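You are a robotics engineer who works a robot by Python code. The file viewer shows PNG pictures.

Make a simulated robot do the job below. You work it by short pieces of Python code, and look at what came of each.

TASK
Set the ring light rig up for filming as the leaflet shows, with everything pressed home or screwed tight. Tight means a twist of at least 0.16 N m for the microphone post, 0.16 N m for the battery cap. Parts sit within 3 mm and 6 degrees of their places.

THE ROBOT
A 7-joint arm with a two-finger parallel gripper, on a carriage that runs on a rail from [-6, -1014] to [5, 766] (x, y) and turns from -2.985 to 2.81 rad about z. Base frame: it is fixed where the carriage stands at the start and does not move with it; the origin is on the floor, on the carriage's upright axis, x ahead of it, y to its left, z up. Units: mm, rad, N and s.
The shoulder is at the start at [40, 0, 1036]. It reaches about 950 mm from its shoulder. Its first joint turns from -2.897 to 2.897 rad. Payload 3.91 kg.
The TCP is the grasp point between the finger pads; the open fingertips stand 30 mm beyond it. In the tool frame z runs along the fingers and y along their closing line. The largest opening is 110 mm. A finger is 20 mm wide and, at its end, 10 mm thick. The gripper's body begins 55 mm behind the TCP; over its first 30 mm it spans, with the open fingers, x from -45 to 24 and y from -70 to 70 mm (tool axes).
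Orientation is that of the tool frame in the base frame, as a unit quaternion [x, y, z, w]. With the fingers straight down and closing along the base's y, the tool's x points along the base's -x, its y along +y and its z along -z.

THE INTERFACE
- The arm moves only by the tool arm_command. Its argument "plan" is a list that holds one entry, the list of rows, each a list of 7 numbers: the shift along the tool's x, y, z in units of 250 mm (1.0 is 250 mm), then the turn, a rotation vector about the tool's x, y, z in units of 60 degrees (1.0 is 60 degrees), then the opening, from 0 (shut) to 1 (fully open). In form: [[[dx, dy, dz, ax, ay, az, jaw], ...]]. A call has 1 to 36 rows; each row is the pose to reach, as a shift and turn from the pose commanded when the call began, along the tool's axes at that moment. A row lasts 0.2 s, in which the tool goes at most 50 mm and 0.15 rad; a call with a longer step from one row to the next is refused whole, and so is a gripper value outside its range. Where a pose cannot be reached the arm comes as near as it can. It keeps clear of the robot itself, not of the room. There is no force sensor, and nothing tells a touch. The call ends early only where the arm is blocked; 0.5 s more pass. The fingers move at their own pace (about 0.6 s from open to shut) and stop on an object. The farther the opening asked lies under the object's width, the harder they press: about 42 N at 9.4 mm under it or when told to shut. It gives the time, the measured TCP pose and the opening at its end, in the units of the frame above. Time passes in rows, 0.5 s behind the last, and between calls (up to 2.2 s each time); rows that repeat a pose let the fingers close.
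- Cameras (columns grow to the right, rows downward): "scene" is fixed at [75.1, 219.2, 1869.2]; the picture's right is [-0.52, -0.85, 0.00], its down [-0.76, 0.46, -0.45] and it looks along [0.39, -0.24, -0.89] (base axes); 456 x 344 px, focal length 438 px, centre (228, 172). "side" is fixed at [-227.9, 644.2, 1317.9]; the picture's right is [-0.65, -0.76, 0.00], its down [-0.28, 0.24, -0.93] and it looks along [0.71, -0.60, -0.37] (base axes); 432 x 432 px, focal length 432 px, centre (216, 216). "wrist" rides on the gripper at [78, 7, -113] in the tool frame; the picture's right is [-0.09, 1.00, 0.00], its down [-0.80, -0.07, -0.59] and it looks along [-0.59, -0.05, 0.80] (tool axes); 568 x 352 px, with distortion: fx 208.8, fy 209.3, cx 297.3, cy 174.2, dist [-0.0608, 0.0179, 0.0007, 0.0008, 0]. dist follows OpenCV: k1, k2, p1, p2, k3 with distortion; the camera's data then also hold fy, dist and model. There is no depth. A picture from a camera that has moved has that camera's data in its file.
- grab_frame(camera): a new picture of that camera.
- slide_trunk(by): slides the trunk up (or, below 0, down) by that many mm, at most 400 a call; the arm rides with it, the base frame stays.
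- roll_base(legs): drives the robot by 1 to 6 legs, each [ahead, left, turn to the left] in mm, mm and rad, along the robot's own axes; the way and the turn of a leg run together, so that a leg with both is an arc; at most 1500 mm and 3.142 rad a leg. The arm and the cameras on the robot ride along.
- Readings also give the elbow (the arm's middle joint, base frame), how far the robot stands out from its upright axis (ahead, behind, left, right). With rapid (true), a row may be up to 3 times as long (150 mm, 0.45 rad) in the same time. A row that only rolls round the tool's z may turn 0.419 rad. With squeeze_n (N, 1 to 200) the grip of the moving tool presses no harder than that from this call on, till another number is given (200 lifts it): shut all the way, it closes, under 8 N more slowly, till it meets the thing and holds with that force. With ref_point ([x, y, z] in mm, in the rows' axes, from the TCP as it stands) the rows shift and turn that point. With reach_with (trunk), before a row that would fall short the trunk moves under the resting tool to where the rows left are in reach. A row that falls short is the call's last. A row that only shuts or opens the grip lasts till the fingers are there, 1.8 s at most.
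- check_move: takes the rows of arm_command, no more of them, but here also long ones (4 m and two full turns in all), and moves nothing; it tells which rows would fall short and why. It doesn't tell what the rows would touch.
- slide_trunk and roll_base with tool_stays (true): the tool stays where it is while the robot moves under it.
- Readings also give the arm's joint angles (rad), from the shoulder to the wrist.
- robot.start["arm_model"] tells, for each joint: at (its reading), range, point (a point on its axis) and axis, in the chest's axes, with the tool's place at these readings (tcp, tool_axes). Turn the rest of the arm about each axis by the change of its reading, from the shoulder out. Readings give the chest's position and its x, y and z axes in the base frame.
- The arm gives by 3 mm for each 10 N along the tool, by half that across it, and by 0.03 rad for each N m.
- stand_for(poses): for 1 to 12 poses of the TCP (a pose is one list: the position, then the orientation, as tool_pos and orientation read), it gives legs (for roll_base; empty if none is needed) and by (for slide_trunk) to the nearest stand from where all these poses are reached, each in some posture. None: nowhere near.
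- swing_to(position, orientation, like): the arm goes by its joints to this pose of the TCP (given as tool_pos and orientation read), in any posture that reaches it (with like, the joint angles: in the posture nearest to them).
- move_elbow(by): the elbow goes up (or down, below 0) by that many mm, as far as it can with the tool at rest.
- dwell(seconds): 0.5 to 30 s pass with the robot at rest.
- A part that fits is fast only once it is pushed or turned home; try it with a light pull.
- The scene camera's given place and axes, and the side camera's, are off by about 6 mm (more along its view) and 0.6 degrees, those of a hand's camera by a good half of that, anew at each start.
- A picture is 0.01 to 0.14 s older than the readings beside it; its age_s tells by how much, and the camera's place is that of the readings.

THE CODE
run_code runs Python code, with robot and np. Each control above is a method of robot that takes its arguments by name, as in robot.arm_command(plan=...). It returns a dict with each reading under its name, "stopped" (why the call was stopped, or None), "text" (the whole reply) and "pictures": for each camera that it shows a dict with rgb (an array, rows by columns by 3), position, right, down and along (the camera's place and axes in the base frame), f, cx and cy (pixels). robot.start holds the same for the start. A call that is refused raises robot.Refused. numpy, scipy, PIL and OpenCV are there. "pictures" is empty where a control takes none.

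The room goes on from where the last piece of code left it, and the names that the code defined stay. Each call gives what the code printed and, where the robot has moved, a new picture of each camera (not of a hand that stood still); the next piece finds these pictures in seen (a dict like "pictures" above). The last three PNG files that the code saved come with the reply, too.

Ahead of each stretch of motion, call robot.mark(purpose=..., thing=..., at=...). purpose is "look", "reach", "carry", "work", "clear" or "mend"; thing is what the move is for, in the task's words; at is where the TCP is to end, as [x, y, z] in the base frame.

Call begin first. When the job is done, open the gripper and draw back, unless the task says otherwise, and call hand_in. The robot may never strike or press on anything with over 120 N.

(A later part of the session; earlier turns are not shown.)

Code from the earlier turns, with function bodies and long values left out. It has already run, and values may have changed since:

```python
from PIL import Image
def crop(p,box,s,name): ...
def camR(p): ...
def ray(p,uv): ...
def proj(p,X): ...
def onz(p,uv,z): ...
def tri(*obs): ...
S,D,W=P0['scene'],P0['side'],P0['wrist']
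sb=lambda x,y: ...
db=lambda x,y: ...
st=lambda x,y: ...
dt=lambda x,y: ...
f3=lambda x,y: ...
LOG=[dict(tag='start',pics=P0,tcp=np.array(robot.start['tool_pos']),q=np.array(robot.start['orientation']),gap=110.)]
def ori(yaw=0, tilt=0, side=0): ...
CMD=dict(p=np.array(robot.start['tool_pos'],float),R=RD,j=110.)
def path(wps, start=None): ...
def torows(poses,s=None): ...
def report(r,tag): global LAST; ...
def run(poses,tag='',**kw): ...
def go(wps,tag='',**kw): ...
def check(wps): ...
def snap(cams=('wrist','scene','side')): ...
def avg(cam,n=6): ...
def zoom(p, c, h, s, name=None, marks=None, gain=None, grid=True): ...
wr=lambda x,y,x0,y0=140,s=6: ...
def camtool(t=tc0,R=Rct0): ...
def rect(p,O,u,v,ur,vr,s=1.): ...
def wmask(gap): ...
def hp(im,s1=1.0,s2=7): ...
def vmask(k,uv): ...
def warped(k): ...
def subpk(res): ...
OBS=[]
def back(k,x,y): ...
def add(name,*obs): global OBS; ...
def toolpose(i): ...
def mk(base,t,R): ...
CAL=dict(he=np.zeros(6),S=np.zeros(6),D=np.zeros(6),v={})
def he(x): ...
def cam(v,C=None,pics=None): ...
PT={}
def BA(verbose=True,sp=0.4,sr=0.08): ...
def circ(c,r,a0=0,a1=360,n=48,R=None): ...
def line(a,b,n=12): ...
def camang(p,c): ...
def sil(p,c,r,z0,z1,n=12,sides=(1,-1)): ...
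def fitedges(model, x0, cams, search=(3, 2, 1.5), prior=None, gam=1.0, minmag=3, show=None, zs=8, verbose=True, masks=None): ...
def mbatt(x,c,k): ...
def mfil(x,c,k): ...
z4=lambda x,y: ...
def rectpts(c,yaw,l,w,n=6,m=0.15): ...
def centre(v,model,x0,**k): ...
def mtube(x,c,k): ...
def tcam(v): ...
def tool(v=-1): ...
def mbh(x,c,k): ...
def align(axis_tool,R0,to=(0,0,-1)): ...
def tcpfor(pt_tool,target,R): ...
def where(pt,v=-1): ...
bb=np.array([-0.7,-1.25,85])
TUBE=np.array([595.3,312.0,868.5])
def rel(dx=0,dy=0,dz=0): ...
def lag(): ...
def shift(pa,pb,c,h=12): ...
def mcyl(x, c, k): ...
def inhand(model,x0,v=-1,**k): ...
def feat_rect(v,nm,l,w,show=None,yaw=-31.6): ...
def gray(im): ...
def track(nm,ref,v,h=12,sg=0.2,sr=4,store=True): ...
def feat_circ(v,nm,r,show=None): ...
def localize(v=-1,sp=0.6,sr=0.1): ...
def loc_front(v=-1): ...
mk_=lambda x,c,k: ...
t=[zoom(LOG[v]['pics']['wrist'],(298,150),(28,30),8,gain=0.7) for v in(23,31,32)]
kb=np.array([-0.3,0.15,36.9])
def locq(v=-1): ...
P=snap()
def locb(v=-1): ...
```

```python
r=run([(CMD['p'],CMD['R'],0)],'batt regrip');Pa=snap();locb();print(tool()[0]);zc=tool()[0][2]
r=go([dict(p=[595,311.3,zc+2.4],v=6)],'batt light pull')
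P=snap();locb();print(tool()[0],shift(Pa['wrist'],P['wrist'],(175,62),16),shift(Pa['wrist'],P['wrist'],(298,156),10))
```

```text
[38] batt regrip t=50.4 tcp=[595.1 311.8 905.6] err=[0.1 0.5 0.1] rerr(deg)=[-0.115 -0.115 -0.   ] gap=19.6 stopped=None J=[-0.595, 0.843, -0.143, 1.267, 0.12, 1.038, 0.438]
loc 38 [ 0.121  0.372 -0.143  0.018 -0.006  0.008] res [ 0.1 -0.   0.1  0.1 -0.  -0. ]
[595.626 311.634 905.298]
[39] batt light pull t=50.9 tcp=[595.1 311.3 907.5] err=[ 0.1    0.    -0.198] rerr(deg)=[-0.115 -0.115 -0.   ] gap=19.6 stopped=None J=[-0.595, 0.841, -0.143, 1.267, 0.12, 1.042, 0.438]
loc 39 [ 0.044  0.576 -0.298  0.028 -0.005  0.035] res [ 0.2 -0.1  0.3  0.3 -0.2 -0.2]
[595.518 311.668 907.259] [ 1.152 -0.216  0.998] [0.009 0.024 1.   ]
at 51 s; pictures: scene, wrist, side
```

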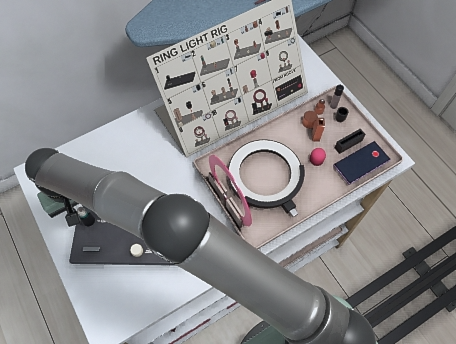

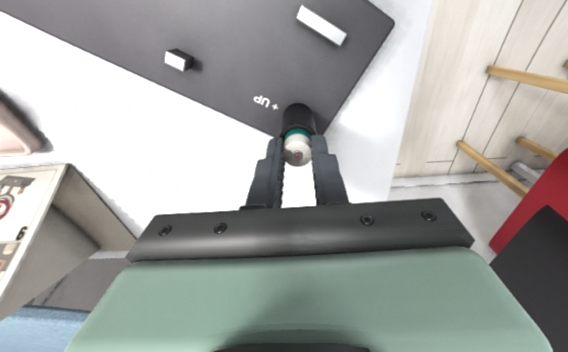

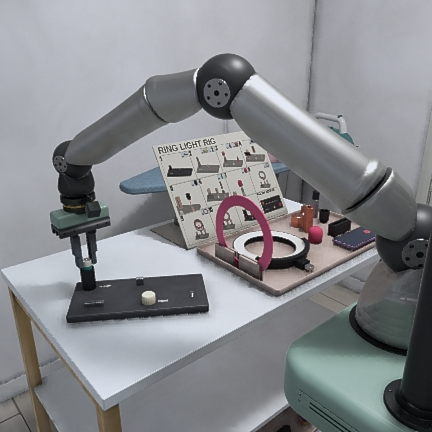

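```python
r=go([dict(p=[595,311.3,958],v=18),dict(p=[595,311.2,947],v=5)],'batt out-in')
if lag()[2]<2:
    robot.mark(purpose='work',thing='battery',at=[595,311.5,905])
    r=go([dict(p=[595,311.2,908],v=14,b=1),dict(p=[595,311.2,895],v=4,hold=1)],'batt press3')
    Pa=snap();locb();print(tool()[0]);zc=tool()[0][2]
    r=go([dict(p=[595,311.2,zc+2.2],v=6)],'batt light pull2')
    P=snap();locb();print(tool()[0],shift(Pa['wrist'],P['wrist'],(175,62),16),shift(Pa['wrist'],P['wrist'],(298,156),10))
```

```text
[40] batt out-in t=52.4 tcp=[597.3 311.9 946.8] err=[ 2.3  0.7 -0.2] rerr(deg)=[-0.115 -0.115 -0.   ] gap=19.6 stopped=None J=[-0.611, 0.798, -0.173, 1.23, 0.134, 1.124, 0.429]
[41] batt press3 t=54.1 tcp=[594.  312.1 904.9] err=[-1.   0.9  9.9] rerr(deg)=[-0.115 -0.344 -0.   ] gap=19.6 stopped=None J=[-0.609, 0.845, -0.164, 1.271, 0.14, 1.033, 0.428]
loc 41 [ 0.607  0.246 -0.06   0.01  -0.018  0.036] res [ 0.1 -0.   0.1  0.4 -0.  -0.1]
[594.804 311.975 904.988]
[42] batt light pull2 t=54.9 tcp=[594.1 312.2 905.1] err=[-0.9    1.    -2.088] rerr(deg)=[-0.229 -0.344  0.115] gap=19.6 stopped=None J=[-0.611, 0.84, -0.164, 1.272, 0.136, 1.037, 0.429]
loc 42 [ 0.702  0.672 -0.428  0.034 -0.029  0.023] res [ 0.1 -0.1  0.4  0.3 -0.1  0. ]
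[594.827 312.116 905.323] [ 0.321 -0.167  0.999] [-0.011  0.01   1.   ]
at 55 s; pictures: scene, wrist, side
```

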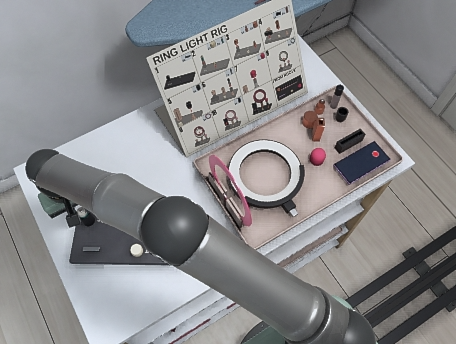

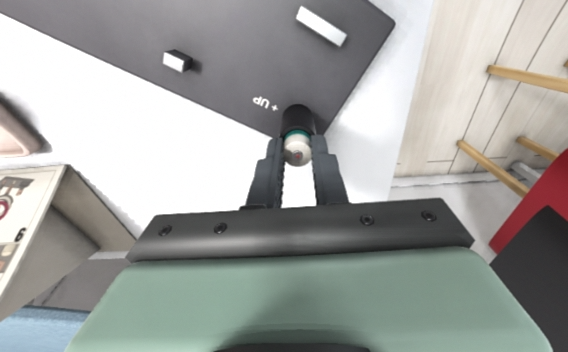

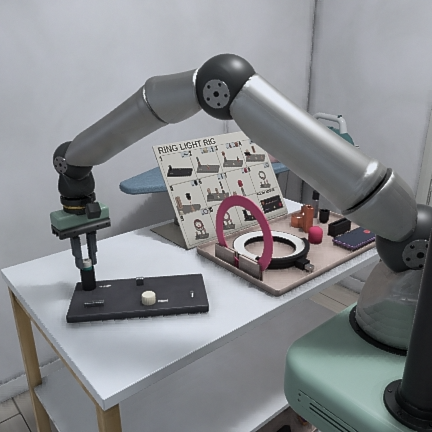

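```python
t=[zoom(LOG[v]['pics']['wrist'],c,(70,60),5,gain=0.9) for v,c in((2,(185,60)),(3,(215,65)),(4,(205,80)))]
t.append(zoom(D,(305,212),(23,20),15)[:600,:690]);t[-1]=np.pad(t[-1],((0,0),(0,10),(0,0)))
Image.fromarray(np.vstack([np.hstack(t[:2]),np.hstack(t[2:])])).save('a.png')
xc=fitedges(lambda x,c,k:[circ(x[:3],x[3],0,350,36)],[548,-350,837,20],[cam(2),cam(3),cam(4)],search=(6,4,2,1.5),prior=[5,5,5,3],show='b.png')
```

```text
fit [ 547.956 -350.002  836.65    19.372] sd [0.167 0.213 0.588 0.076] n [34, 26, 31] med px 0.19
at 55 s; pictures: a.png, b.png
```

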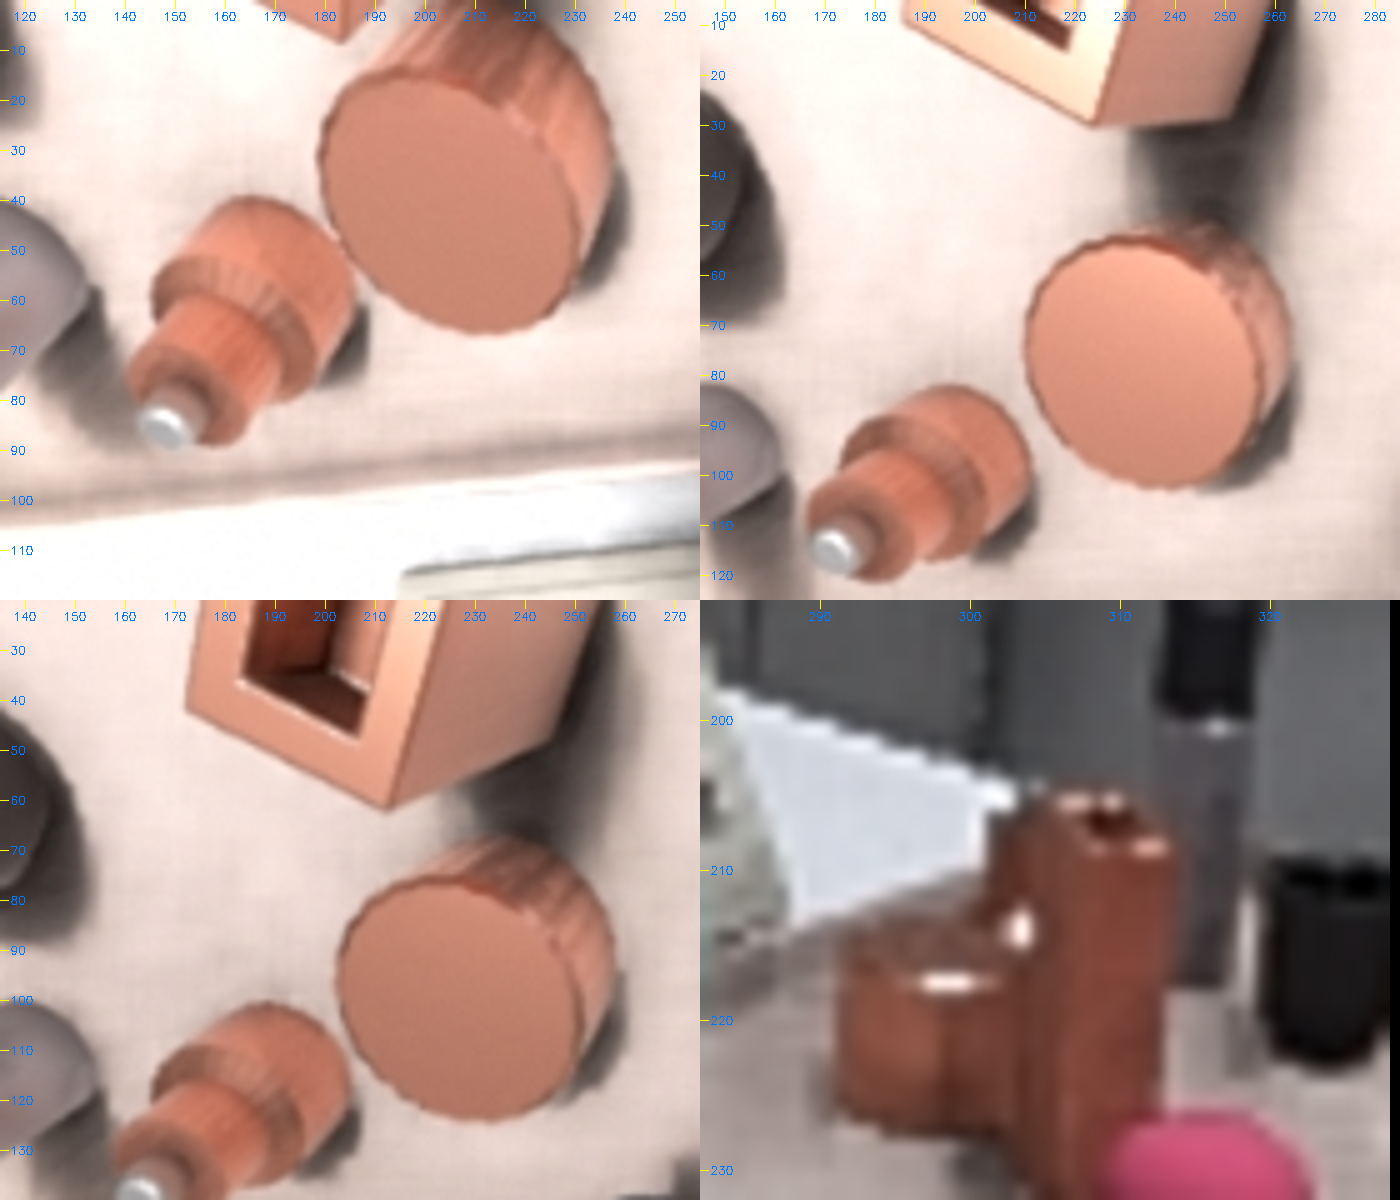

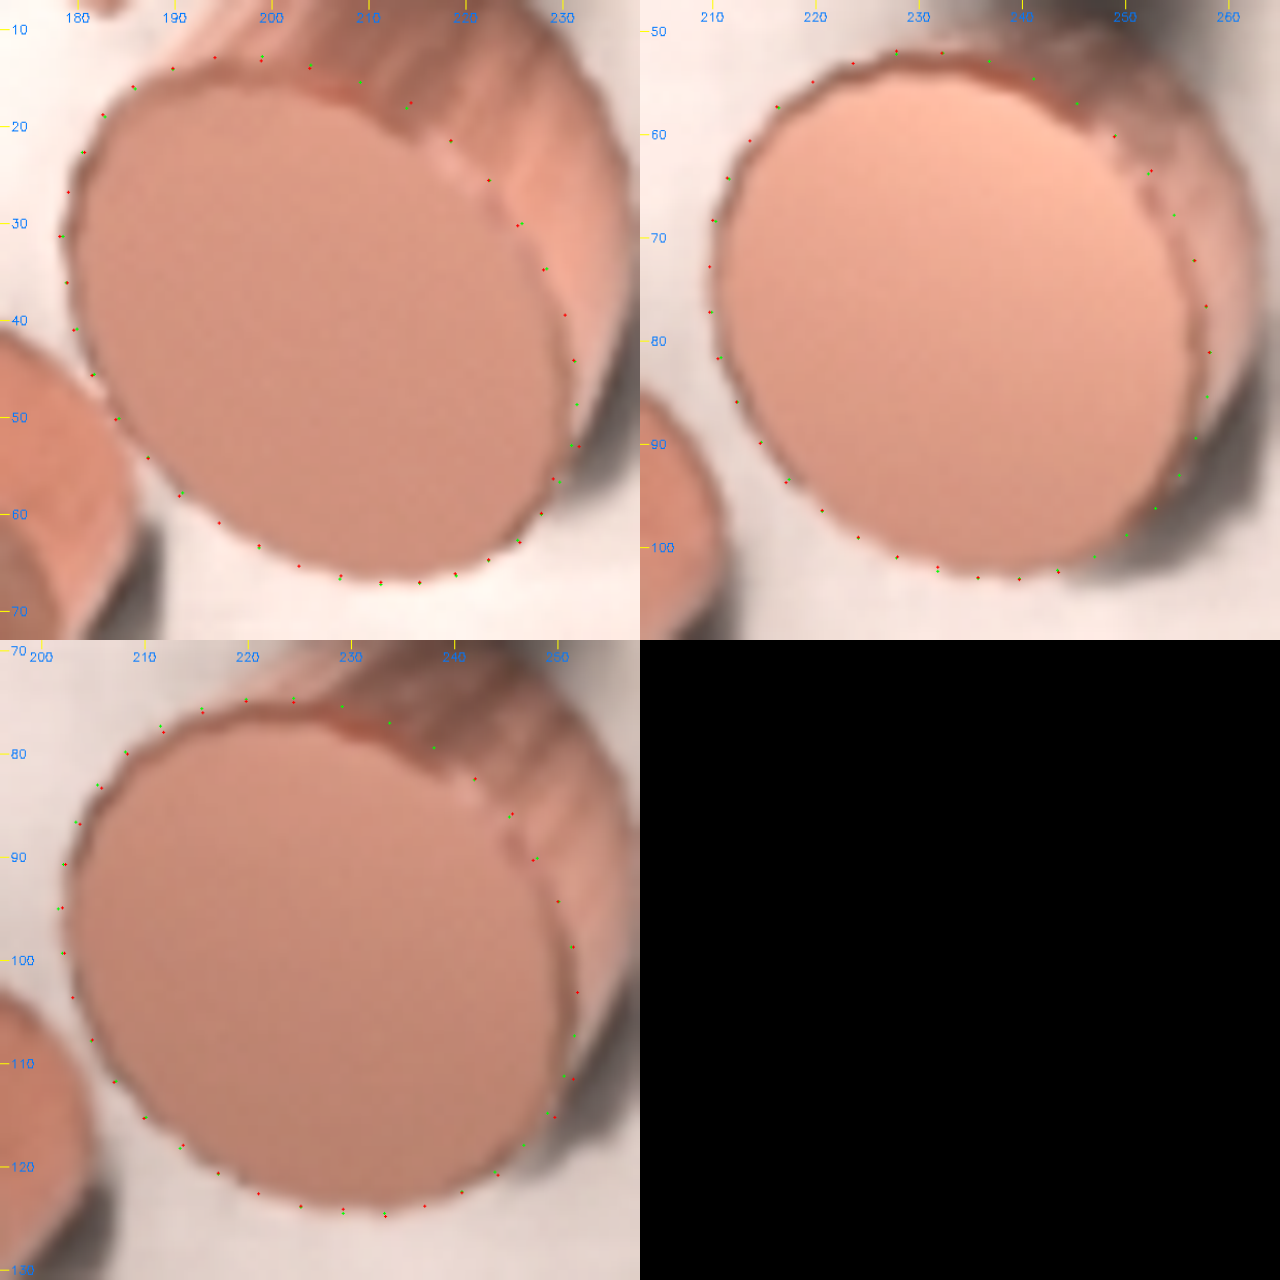

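```python
Xp,e=tri((cam(2),(148.2,85.5)),(cam(3),(171.8,115)),(cam(4),(162,139)));print(Xp,e)
def mpost(x,c,k): # x,y,zb,r1,z1,r2,z2
    a=camang(c,[x[0],x[1],0])
    return [circ([x[0],x[1],x[2]],x[3],a-80,a+80,14),circ([x[0],x[1],x[4]],x[3],a-110,a+110,18),circ([x[0],x[1],x[6]],x[5],a+70,a+140,6),circ([x[0],x[1],x[6]],x[5],a-140,a-70,6),circ([x[0],x[1],x[6]],x[5],a-50,a+50,8)]+sil(c,x,x[3],x[2]+3,x[4]-3,5)+sil(c,x,x[5],x[6]-10,x[6]-2,4)
xp=fitedges(mpost,[Xp[0],Xp[1],803.5,13,825,9,845],[cam(2),cam(3),cam(4)],search=(4,3,2,1.5),prior=[2,2,0.7,3,6,3,6],show='a.png')
zoom(cam(4),(130,90),(110,90),6,'b.png',gain=0.6)
zoom(cam(4),(215,35),(60,35),10,'c.png',gain=0.8)
```

```text
[ 564.462 -398.738  859.444] [0.27, 0.27, 0.54]
fit [ 565.752 -399.944  803.655   13.456  827.531   11.122  842.722] sd [0.166 0.273 0.504 0.061 0.466 0.102 0.482] n [48, 51, 53] med px 0.2
at 55 s; pictures: a.png, b.png, c.png
```

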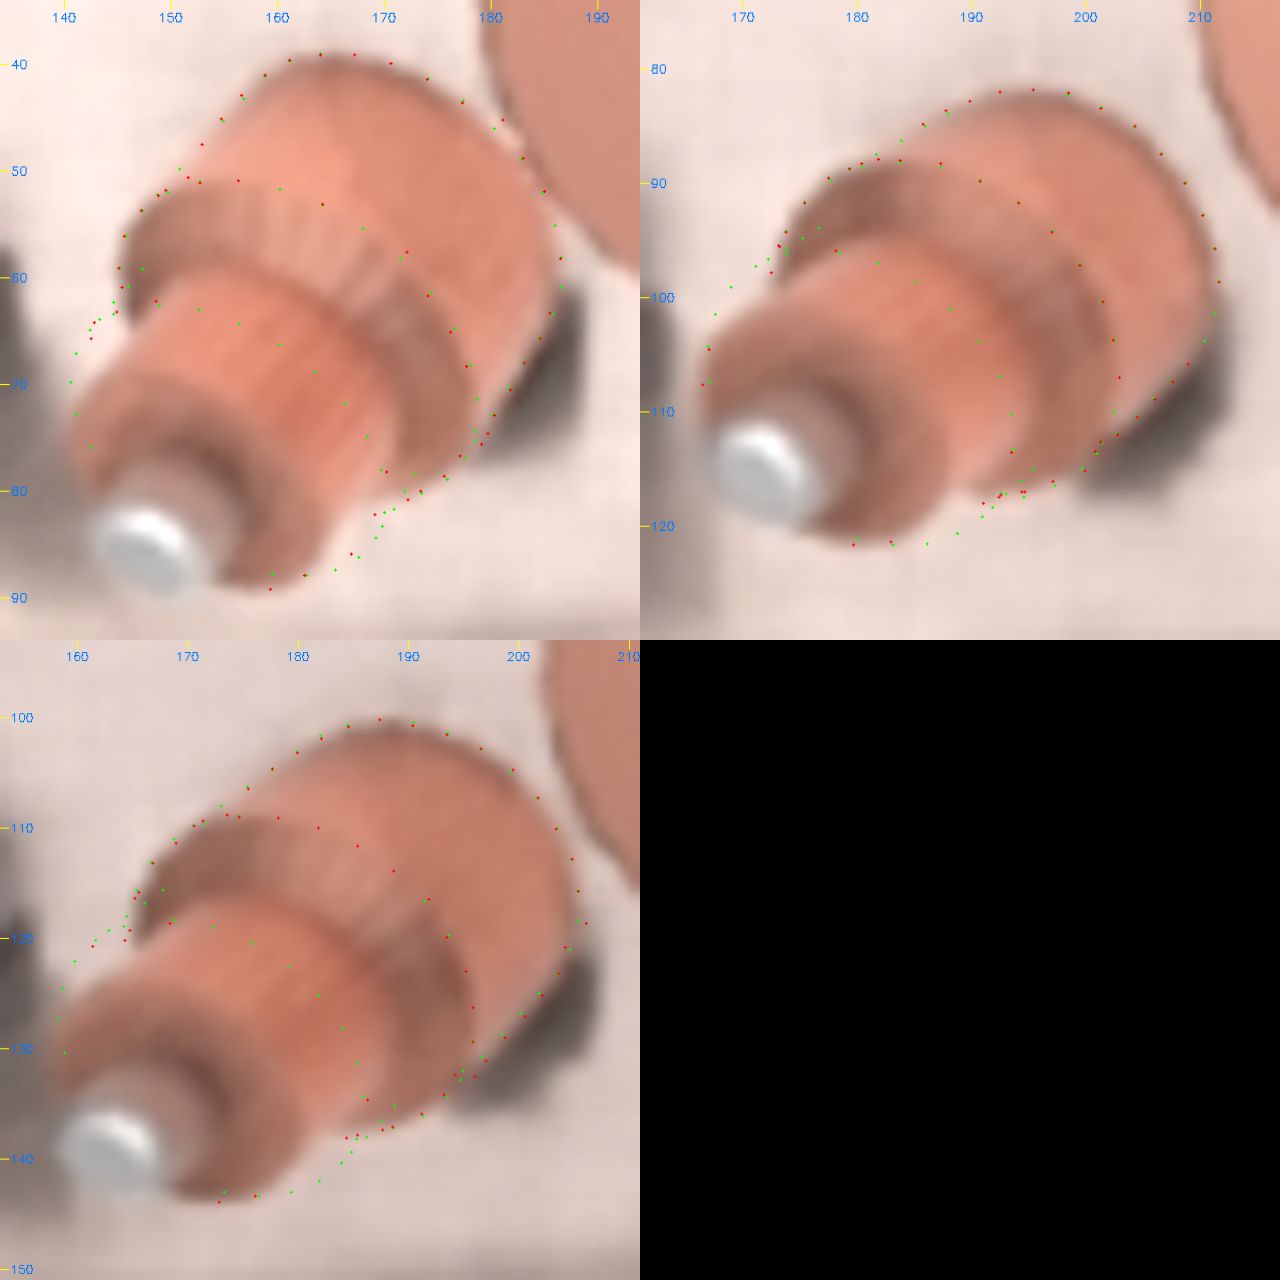

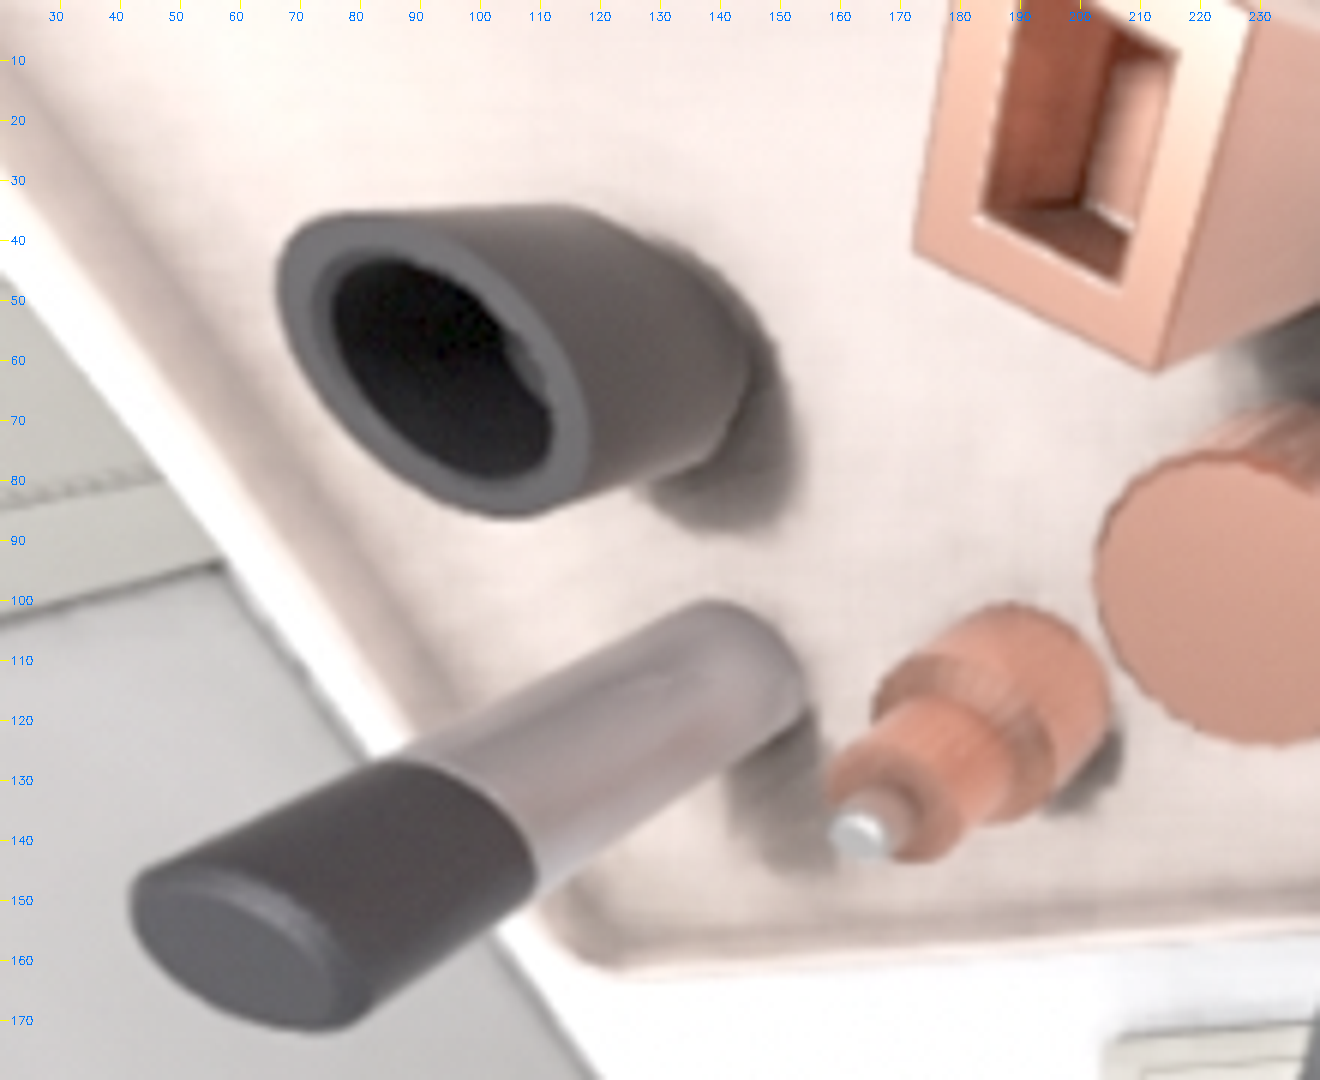

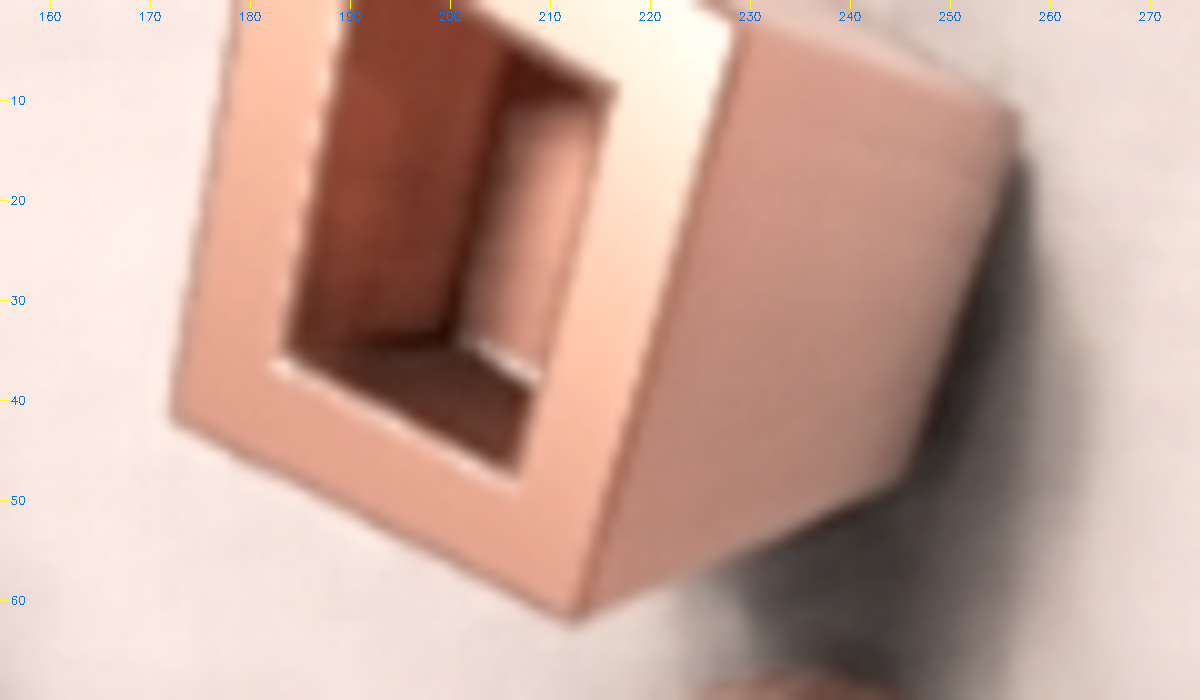

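```python
def mmic(x,c,k): # x,y,ztop,rhead,zneck,rbody,zb
    a=camang(c,[x[0],x[1],0])
    return [circ([x[0],x[1],x[2]],x[3],a+100,a+260,14),circ([x[0],x[1],x[4]],x[3],a-70,a+70,12),circ([x[0],x[1],x[6]],x[5],a-70,a+70,12)]+sil(c,x,x[3],x[4]+3,x[2]-3,6)+sil(c,x,x[5],x[6]+3,x[4]-12,8)
Xm,e=tri((cam(4),(59.5,159.5)),(cam(3),(72,126.5)),(cam(2),(49.5,107)));print(Xm,e)
xm=fitedges(mmic,[Xm[0],Xm[1],Xm[2],11,Xm[2]-25,10,803.6],[cam(2),cam(3),cam(4)],search=(4,3,2,1.5),prior=[2,2,3,2,6,2,0.7],gam=0.8)
robot.mark(purpose='clear',thing='battery',at=[595,311,960])
r=go([dict(p=rel(0,0,-1.5),j=42,hold=1),dict(p=[595,311.2,960],v=30)],'batt release2')
wp=[dict(p=[585,230,1065],R=ori(10),b=70),dict(p=[566,-280,1075],R=ori(72),b=80),dict(p=[565.5,-399.7,1000],R=ori(88),b=30),dict(p=[565.5,-399.7,945],R=ori(90),j=40,v=25)]
check(wp)
robot.mark(purpose='reach',thing='microphone post',at=[565.5,-399.7,839])
r=go(wp,'post hover')
P=snap()
zoom(P['wrist'],(284,110),(180,110),4,'a.png',gain=0.9,marks=[proj(cam(-1),circ([565.5,-399.7,827.5],13.5)),proj(cam(-1),circ([548,-350,836.6],19.4))])
```

```text
[ 555.013 -445.793  893.401] [3.32, 0.74, 3.49]
fit [ 557.381 -446.928  891.542   10.64   865.675   10.757  804.24 ] sd [0.136 0.375 0.292 0.05  0.378 0.054 0.516] n [65, 65, 65] med px 0.21
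[43] batt release2 t=56.2 tcp=[596.5 310.3 959.4] err=[ 1.5 -0.9 -0.6] rerr(deg)=[ 0.115  0.115 -0.115] gap=41.7 stopped=None J=[-0.6, 0.787, -0.164, 1.213, 0.131, 1.152, 0.431]
every row is in reach
[44] post hover t=60.7 tcp=[ 567.  -399.4  944.6] err=[ 1.5  0.3 -0.4] rerr(deg)=[ 0.162 -0.162  0.162] gap=40.5 stopped=None J=[0.614, 0.867, -0.07, 1.101, 0.061, 1.175, -2.255]
at 61 s; pictures: scene, wrist, side, a.png
```

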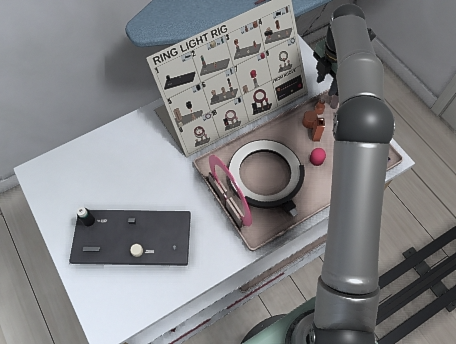

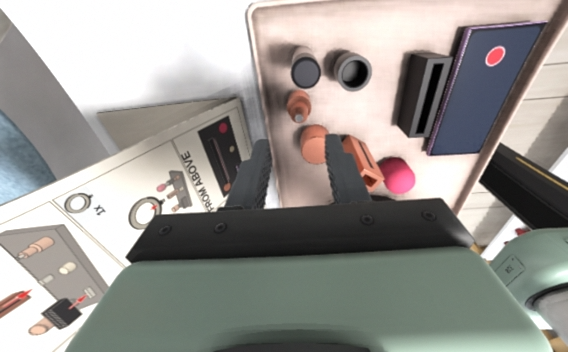

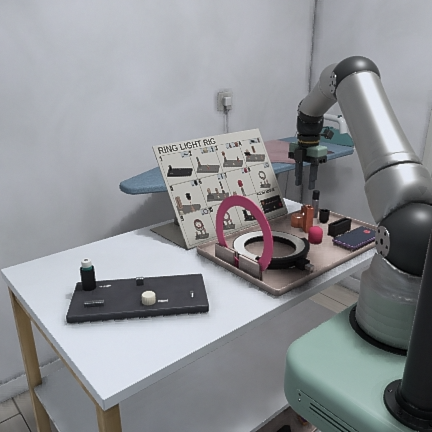

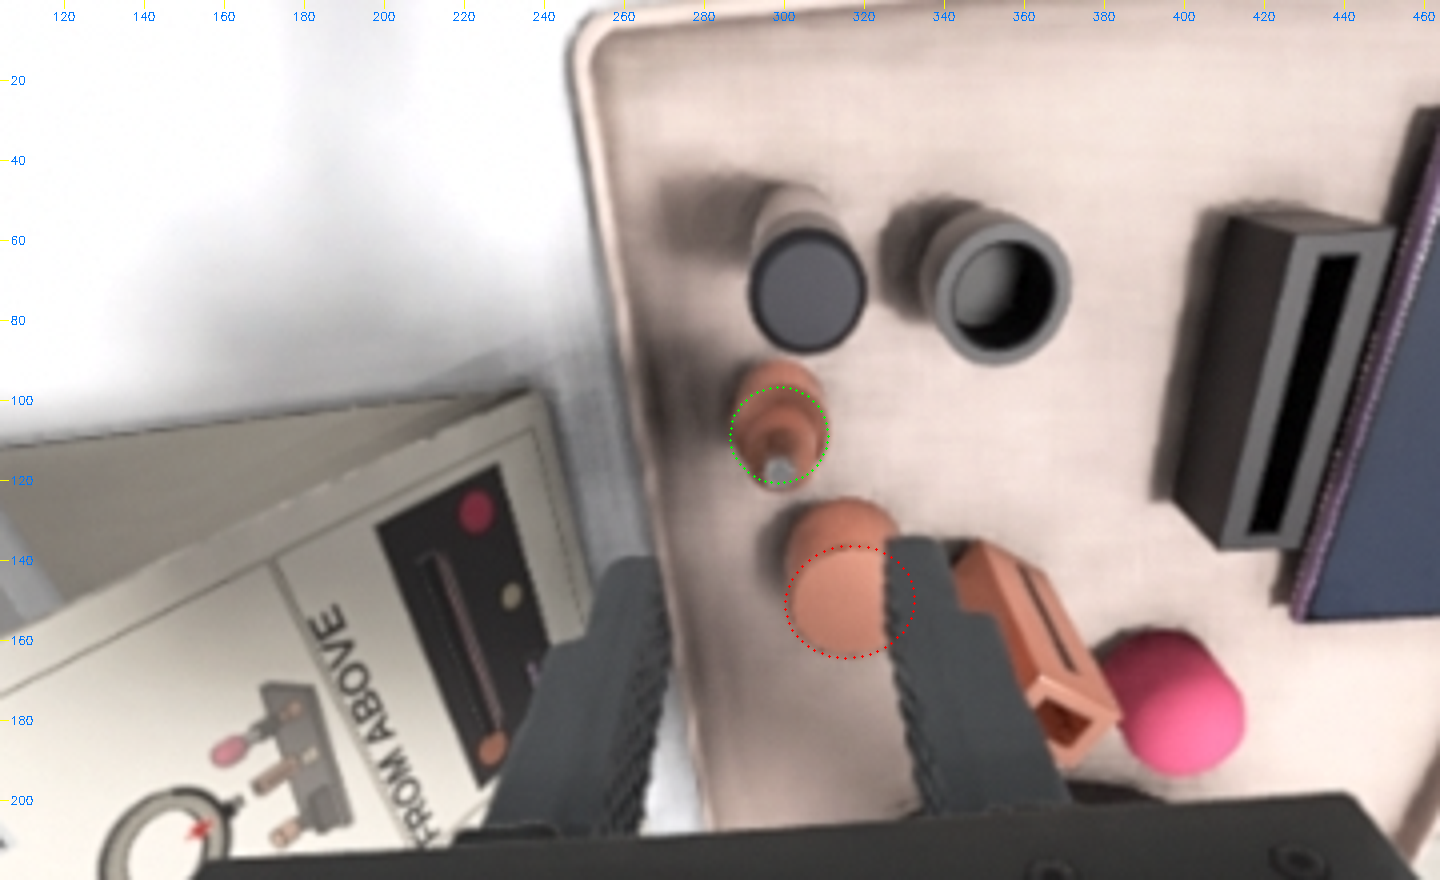

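```python
v=44
add('Ld',(v,z4(476,512),.3));add('Le',(v,z4(491,747),.5));add('Lf',(v,z4(511,596),.35));add('Lc',(v,z4(376,525),.5))
print(feat_circ(v,'reddot',9.2))
PT['mic']=np.array([557.4,-446.9,891.5]);PT['cap']=np.array([548,-350,836.6]);PT['holder']=np.array([510.7,-434.5,845.])
def feat_arc(v,nm,r,a0,a1,show=None,gam=0.8,sr=3,rp=0.15):
    z=PT[nm][2];c=cam(v)
    def m(x,c,k): a=camang(c,[x[0],x[1],0]);return [circ([x[0],x[1],z],x[2],a+a0,a+a1,28)]
    x=fitedges(m,[*PT[nm][:2],r],[c],prior=[2,2,rp],search=(sr,2,1.2),verbose=False,show=show,gam=gam)
    add(nm,(v,proj(c,[x[0],x[1],z]),.25));return x
for u in(2,3,4,44): print(u,'mic',feat_arc(u,'mic',10.7,85,275,show=f'a.png'))
for u in(3,4,44): print(u,'holder',feat_arc(u,'holder',16,80,280,show=f'b.png',sr=4,rp=1))
for u in(2,3,4): print(u,'cap',feat_arc(u,'cap',19.4,80,280))
add('post tip',(2,(148.2,85.5)),(3,(171.8,115)),(4,(162,139)),(44,z4(779,471)))
BA()
```

```text
[ 361.06  -437.767    9.098]
2 mic [ 557.665 -447.633   10.625]
3 mic [ 557.254 -447.029   10.584]
4 mic [ 557.426 -446.793   10.464]
44 mic [ 556.747 -447.904   10.773]
3 holder [ 510.561 -432.289   15.573]
4 holder [ 510.671 -431.602   15.575]
44 holder [ 512.17  -434.211   13.893]
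2 cap [ 547.904 -350.146   19.373]
3 cap [ 547.92  -350.189   19.327]
4 cap [ 548.071 -349.859   19.357]
he [ 0.361  0.321  1.662 -0.015 -0.01  -0.213] sd [0.385 0.258 0.522 0.08  0.106 0.055]
S [-1.055  0.819  0.694 -0.036  0.113 -0.262] D [-4.446 -3.369  4.286 -0.069 -0.377 -0.101] plane [688.546  -0.669  58.013] fin [-0.496  0.63  -0.616]
{'S': 0.41, 'D': 0.34, 0: 0.47, 1: 0.16, 2: 0.57, 3: 0.63, 4: 0.67, 6: 0.31, 7: 0.32, 8: 0.13, 10: 0.15, 11: 0.24, 12: 0.39, 13: 0.21, 15: 0.34, 18: 0.38, 19: 0.21, 20: 0.28, 21: 0.3, 22: 0.23, 23: 0.17, 24: 0.2, 25: 0.25, 26: 0.18, 27: 0.31, 28: 0.64, 29: 0.23, 30: 0.15, 31: 0.18, 32: 0.24, 33: 0.25, 34: 0.55, 35: 0.38, 37: 0.22, 38: 0.12, 39: 0.15, 41: 0.18, 42: 0.22, 44: 16.81, 'plane': 0.08, 'fing': 0.75, 'prior': 0.6}
0 [-0.128  0.127 -0.101  0.025  0.032  0.009]
1 [-0.161  0.089 -0.164  0.046  0.024 -0.026]
2 [-0.439  0.094 -0.565 -0.037 -0.021 -0.021]
3 [ 0.306 -0.369  0.227  0.003 -0.055  0.034]
4 [ 0.065 -0.071  0.133 -0.006 -0.007  0.022]
6 [ 0.15  -0.243  0.103 -0.035 -0.011 -0.006]
7 [-0.483 -0.229  0.005 -0.021  0.037 -0.038]
8 [-0.218 -0.019  0.044 -0.004  0.021 -0.003]
10 [ 0.343  0.088  0.111  0.001 -0.013  0.011]
11 [-0.437 -0.463 -0.141 -0.02   0.016  0.016]
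12 [-0.463 -0.41  -0.246 -0.014  0.014  0.029]
13 [ 0.688 -0.537  0.188 -0.033 -0.022  0.028]
15 [ 0.037 -0.249  0.32  -0.051 -0.003  0.001]
18 [-0.301  0.399  0.04   0.021  0.017  0.067]
19 [ 0.664  0.08  -0.063 -0.002 -0.015  0.008]
20 [-0.253  0.15  -0.602 -0.004  0.015 -0.002]
21 [ 1.084  0.286  0.623  0.019 -0.024  0.005]
22 [ 0.331  0.046  0.119  0.001 -0.009 -0.   ]
23 [ 0.334  0.085  0.088  0.002 -0.008  0.003]
24 [ 0.294  0.043  0.097  0.001 -0.008 -0.   ]
25 [-0.394  0.561 -0.311  0.021  0.004 -0.017]
26 [-0.311 -0.21  -0.074 -0.005  0.009 -0.003]
27 [ 0.416 -0.3    0.078 -0.009 -0.008  0.019]
28 [ 0.076 -0.028  0.514 -0.016  0.004 -0.006]
29 [-0.591 -0.18  -0.029 -0.002  0.008 -0.022]
30 [-0.457 -0.181 -0.046 -0.004  0.009 -0.01 ]
31 [-0.2   -0.552  0.137 -0.018  0.008 -0.001]
32 [-0.068 -0.392  0.213 -0.019  0.005 -0.002]
33 [0.016 0.28  0.006 0.004 0.002 0.004]
34 [-0.325 -0.251 -0.35   0.003  0.005  0.004]
35 [ 0.005  0.367 -0.388  0.02  -0.004  0.004]
37 [-0.581  0.645 -0.02   0.03   0.025 -0.032]
38 [ 0.124  0.166  0.066  0.008 -0.005 -0.012]
39 [ 0.046  0.357 -0.06   0.022 -0.003  0.007]
41 [ 0.602  0.046  0.144 -0.003 -0.021  0.013]
42 [ 0.686  0.457 -0.14   0.03  -0.032 -0.   ]
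44 [ 0.13   0.376 -0.052  0.003  0.04  -0.001]
+ [581.851 290.808 819.602] [0.5   0.225 1.366]
DIM [442.179 216.933 818.797] [0.549 0.26  1.263]
cap [ 548.531 -350.566  835.16 ] [0.542 0.631 1.702]
cup top [ 510.819 -434.486  845.001] [2.007 2.631 2.671]
holder [ 510.884 -433.221  843.408] [0.375 0.41  0.708]
knob top [ 357.316 -270.64   821.842] [0.84  0.549 1.737]
mic [ 557.392 -447.3    891.284] [0.34  0.424 0.609]
pin [458.271 242.476 829.454] [0.728 0.406 1.347]
plate BR [482.968  78.851 816.102] [0.716 0.972 1.435]
plate FL [521.847 394.892 818.427] [0.613 0.674 1.36 ]
plate FR [366.33  152.98  819.921] [1.479 1.241 2.01 ]
plus [ 582.114 -299.056  873.39 ] [0.689 0.261 1.171]
pole top [ 498.8   -338.784  883.959] [1.918 2.343 2.419]
post tip [ 565.659 -400.624  856.822] [0.359 0.43  0.754]
rail [520.143 335.797 829.099] [0.295 0.166 0.652]
reddot [ 362.073 -437.113  820.309] [0.455 0.466 0.749]
stud [417.196 159.13  830.673] [0.366 0.526 0.969]
tab [532.127 218.738 836.429] [0.305 0.392 0.892]
tray FL [313.53   -0.42  817.077] [1.375 1.468 2.124]
tube top [594.283 311.502 870.58 ] [0.687 0.463 1.553]
at 61 s; pictures: a.png, b.png
```

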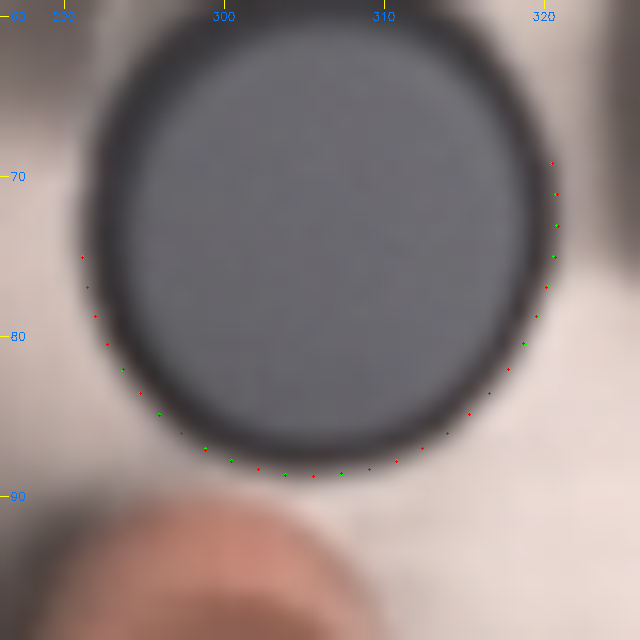

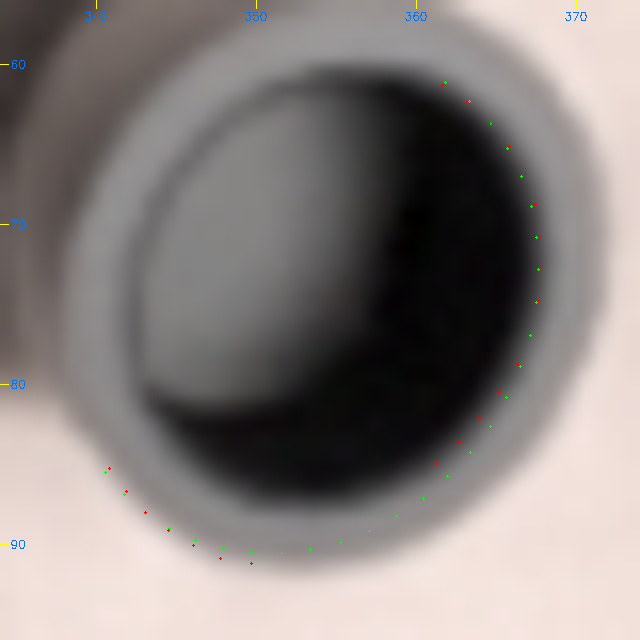

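```python
add('Lc',(44,z4(498,464),.5))
PT['holder']=np.array([510.6,-433.5,843.])
for u in(3,4,44): print(u,'holder',feat_arc(u,'holder',15.7,80,280,show=f'b.png',sr=2,rp=.2,gam=1.5))
BA(False);print(CAL['he'],CAL['v'][44],{k:PT[k] for k in('holder','mic','cap','post tip','stud','pin','DIM','+','tab','rail')})
def worst(n=6):
    e=[(round(float(np.linalg.norm(proj(cam(o[1]),PT[o[0]])-o[2])),2),o[0],o[1]) for o in OBS if o[0] in PT];print(sorted(e,key=lambda t:-t[0])[:n])
worst()
def mpost(x,c,k): # x,y,zb,r1,z1
    a=camang(c,[x[0],x[1],0])
    return [circ([x[0],x[1],x[2]],x[3],a-80,a+80,14),circ([x[0],x[1],x[4]],x[3],a-100,a+100,18)]+sil(c,x,x[3],x[2]+3,x[4]-3,5)
xp=fitedges(mpost,[565.7,-400.4,803.5,13.4,827],[cam(2),cam(3),cam(4),cam(44)],search=(2,1.5),prior=[2,2,2,1,3],show='a.png')
print(tool(44)[0])
```

```text
3 holder [ 510.864 -433.716   15.82 ]
4 holder [ 510.857 -433.513   15.858]
44 holder [ 509.618 -433.733   15.908]
[ 0.243  0.576  1.564  0.071  0.084 -0.193] [ 0.318  0.205 -0.438  0.005 -0.005  0.037] {'holder': array([ 510.322, -434.22 ,  842.894]), 'mic': array([ 557.193, -447.758,  891.434]), 'cap': array([ 548.156, -350.716,  835.242]), 'post tip': array([ 565.589, -401.164,  856.503]), 'stud': array([417.07 , 159.108, 830.741]), 'pin': array([458.102, 242.45 , 829.463]), 'DIM': array([442.066, 216.926, 818.741]), '+': array([581.646, 290.699, 819.541]), 'tab': array([531.903, 218.646, 836.575]), 'rail': array([519.946, 335.753, 828.935])}
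[(0.96, 'post tip', 4), (0.93, 'plate FL', 'S'), (0.75, 'tube top', 'S'), (0.64, 'stud', 'S'), (0.52, 'pole top', 'D'), (0.48, 'plate FR', 'S')]
fit [ 565.702 -400.538  803.18    13.497  827.114] sd [0.061 0.088 0.239 0.05  0.216] n [38, 39, 39, 36] med px 0.17
[ 566.768 -399.829  943.801]
at 61 s; pictures: b.png, a.png
```

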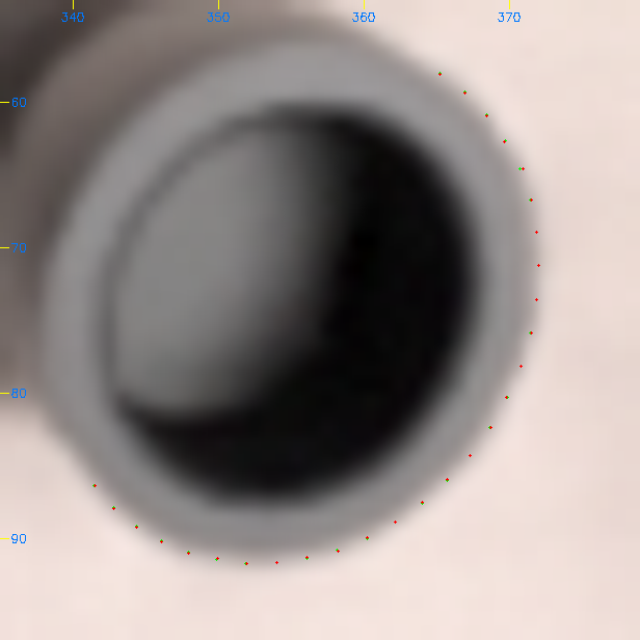

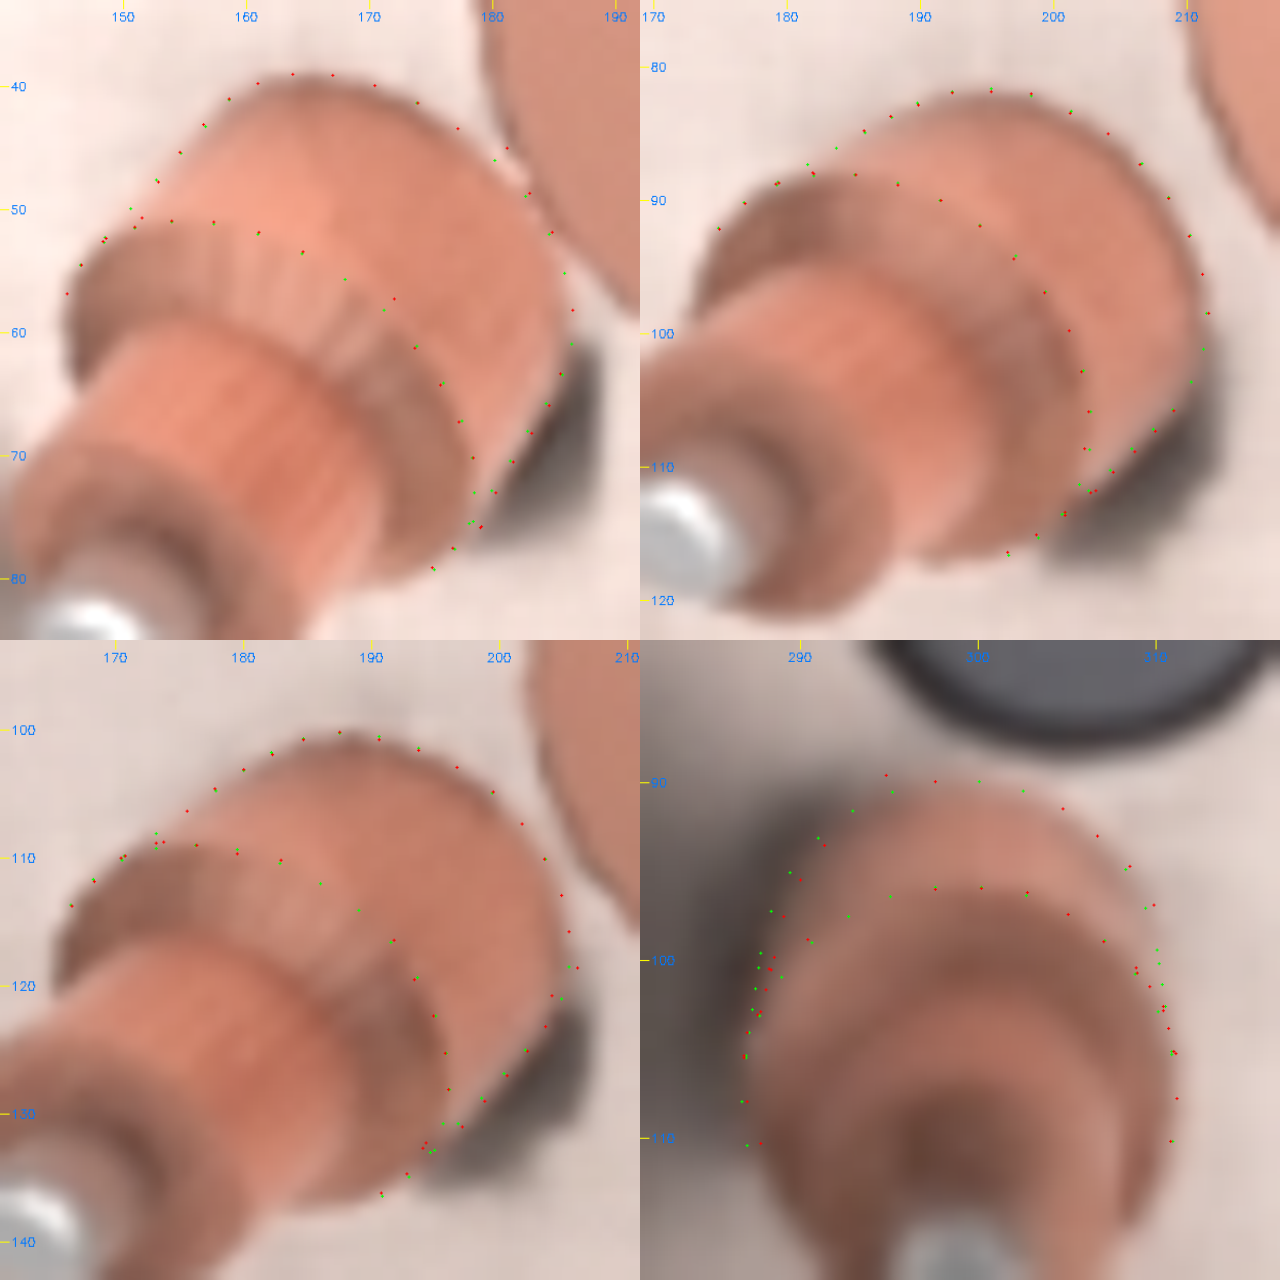

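```python
r=go([dict(p=[565,-400.6,870],v=25,b=5),dict(p=[565,-400.6,839.5],v=13)],'post pre')
P=snap();v=len(LOG)-1
feat_circ(v,'reddot',9.2);feat_arc(v,'holder',15.8,80,280,sr=2,rp=.2,gam=1.5);localize();print(tool()[0])
zoom(P['wrist'],(298,140),(70,70),7,'a.png',gain=0.8,marks=[proj(cam(-1),circ([565.7,-400.6,827.1],13.5)),proj(cam(-1),PT['post tip'])])
```

```text
[45] post pre t=62.3 tcp=[ 564.8 -400.8  839.6] err=[-0.2 -0.2  0.1] rerr(deg)=[ 0.162 -0.162  0.   ] gap=40.5 stopped=None J=[0.627, 0.993, -0.051, 1.162, 0.056, 0.986, -2.257]
loc 45 [ 0.814  0.018  0.326 -0.013  0.06   0.053] res [ 0.1 -0.1 -0.4  0.2]
[ 564.712 -401.836  839.601]
at 62 s; pictures: scene, wrist, side, a.png
```

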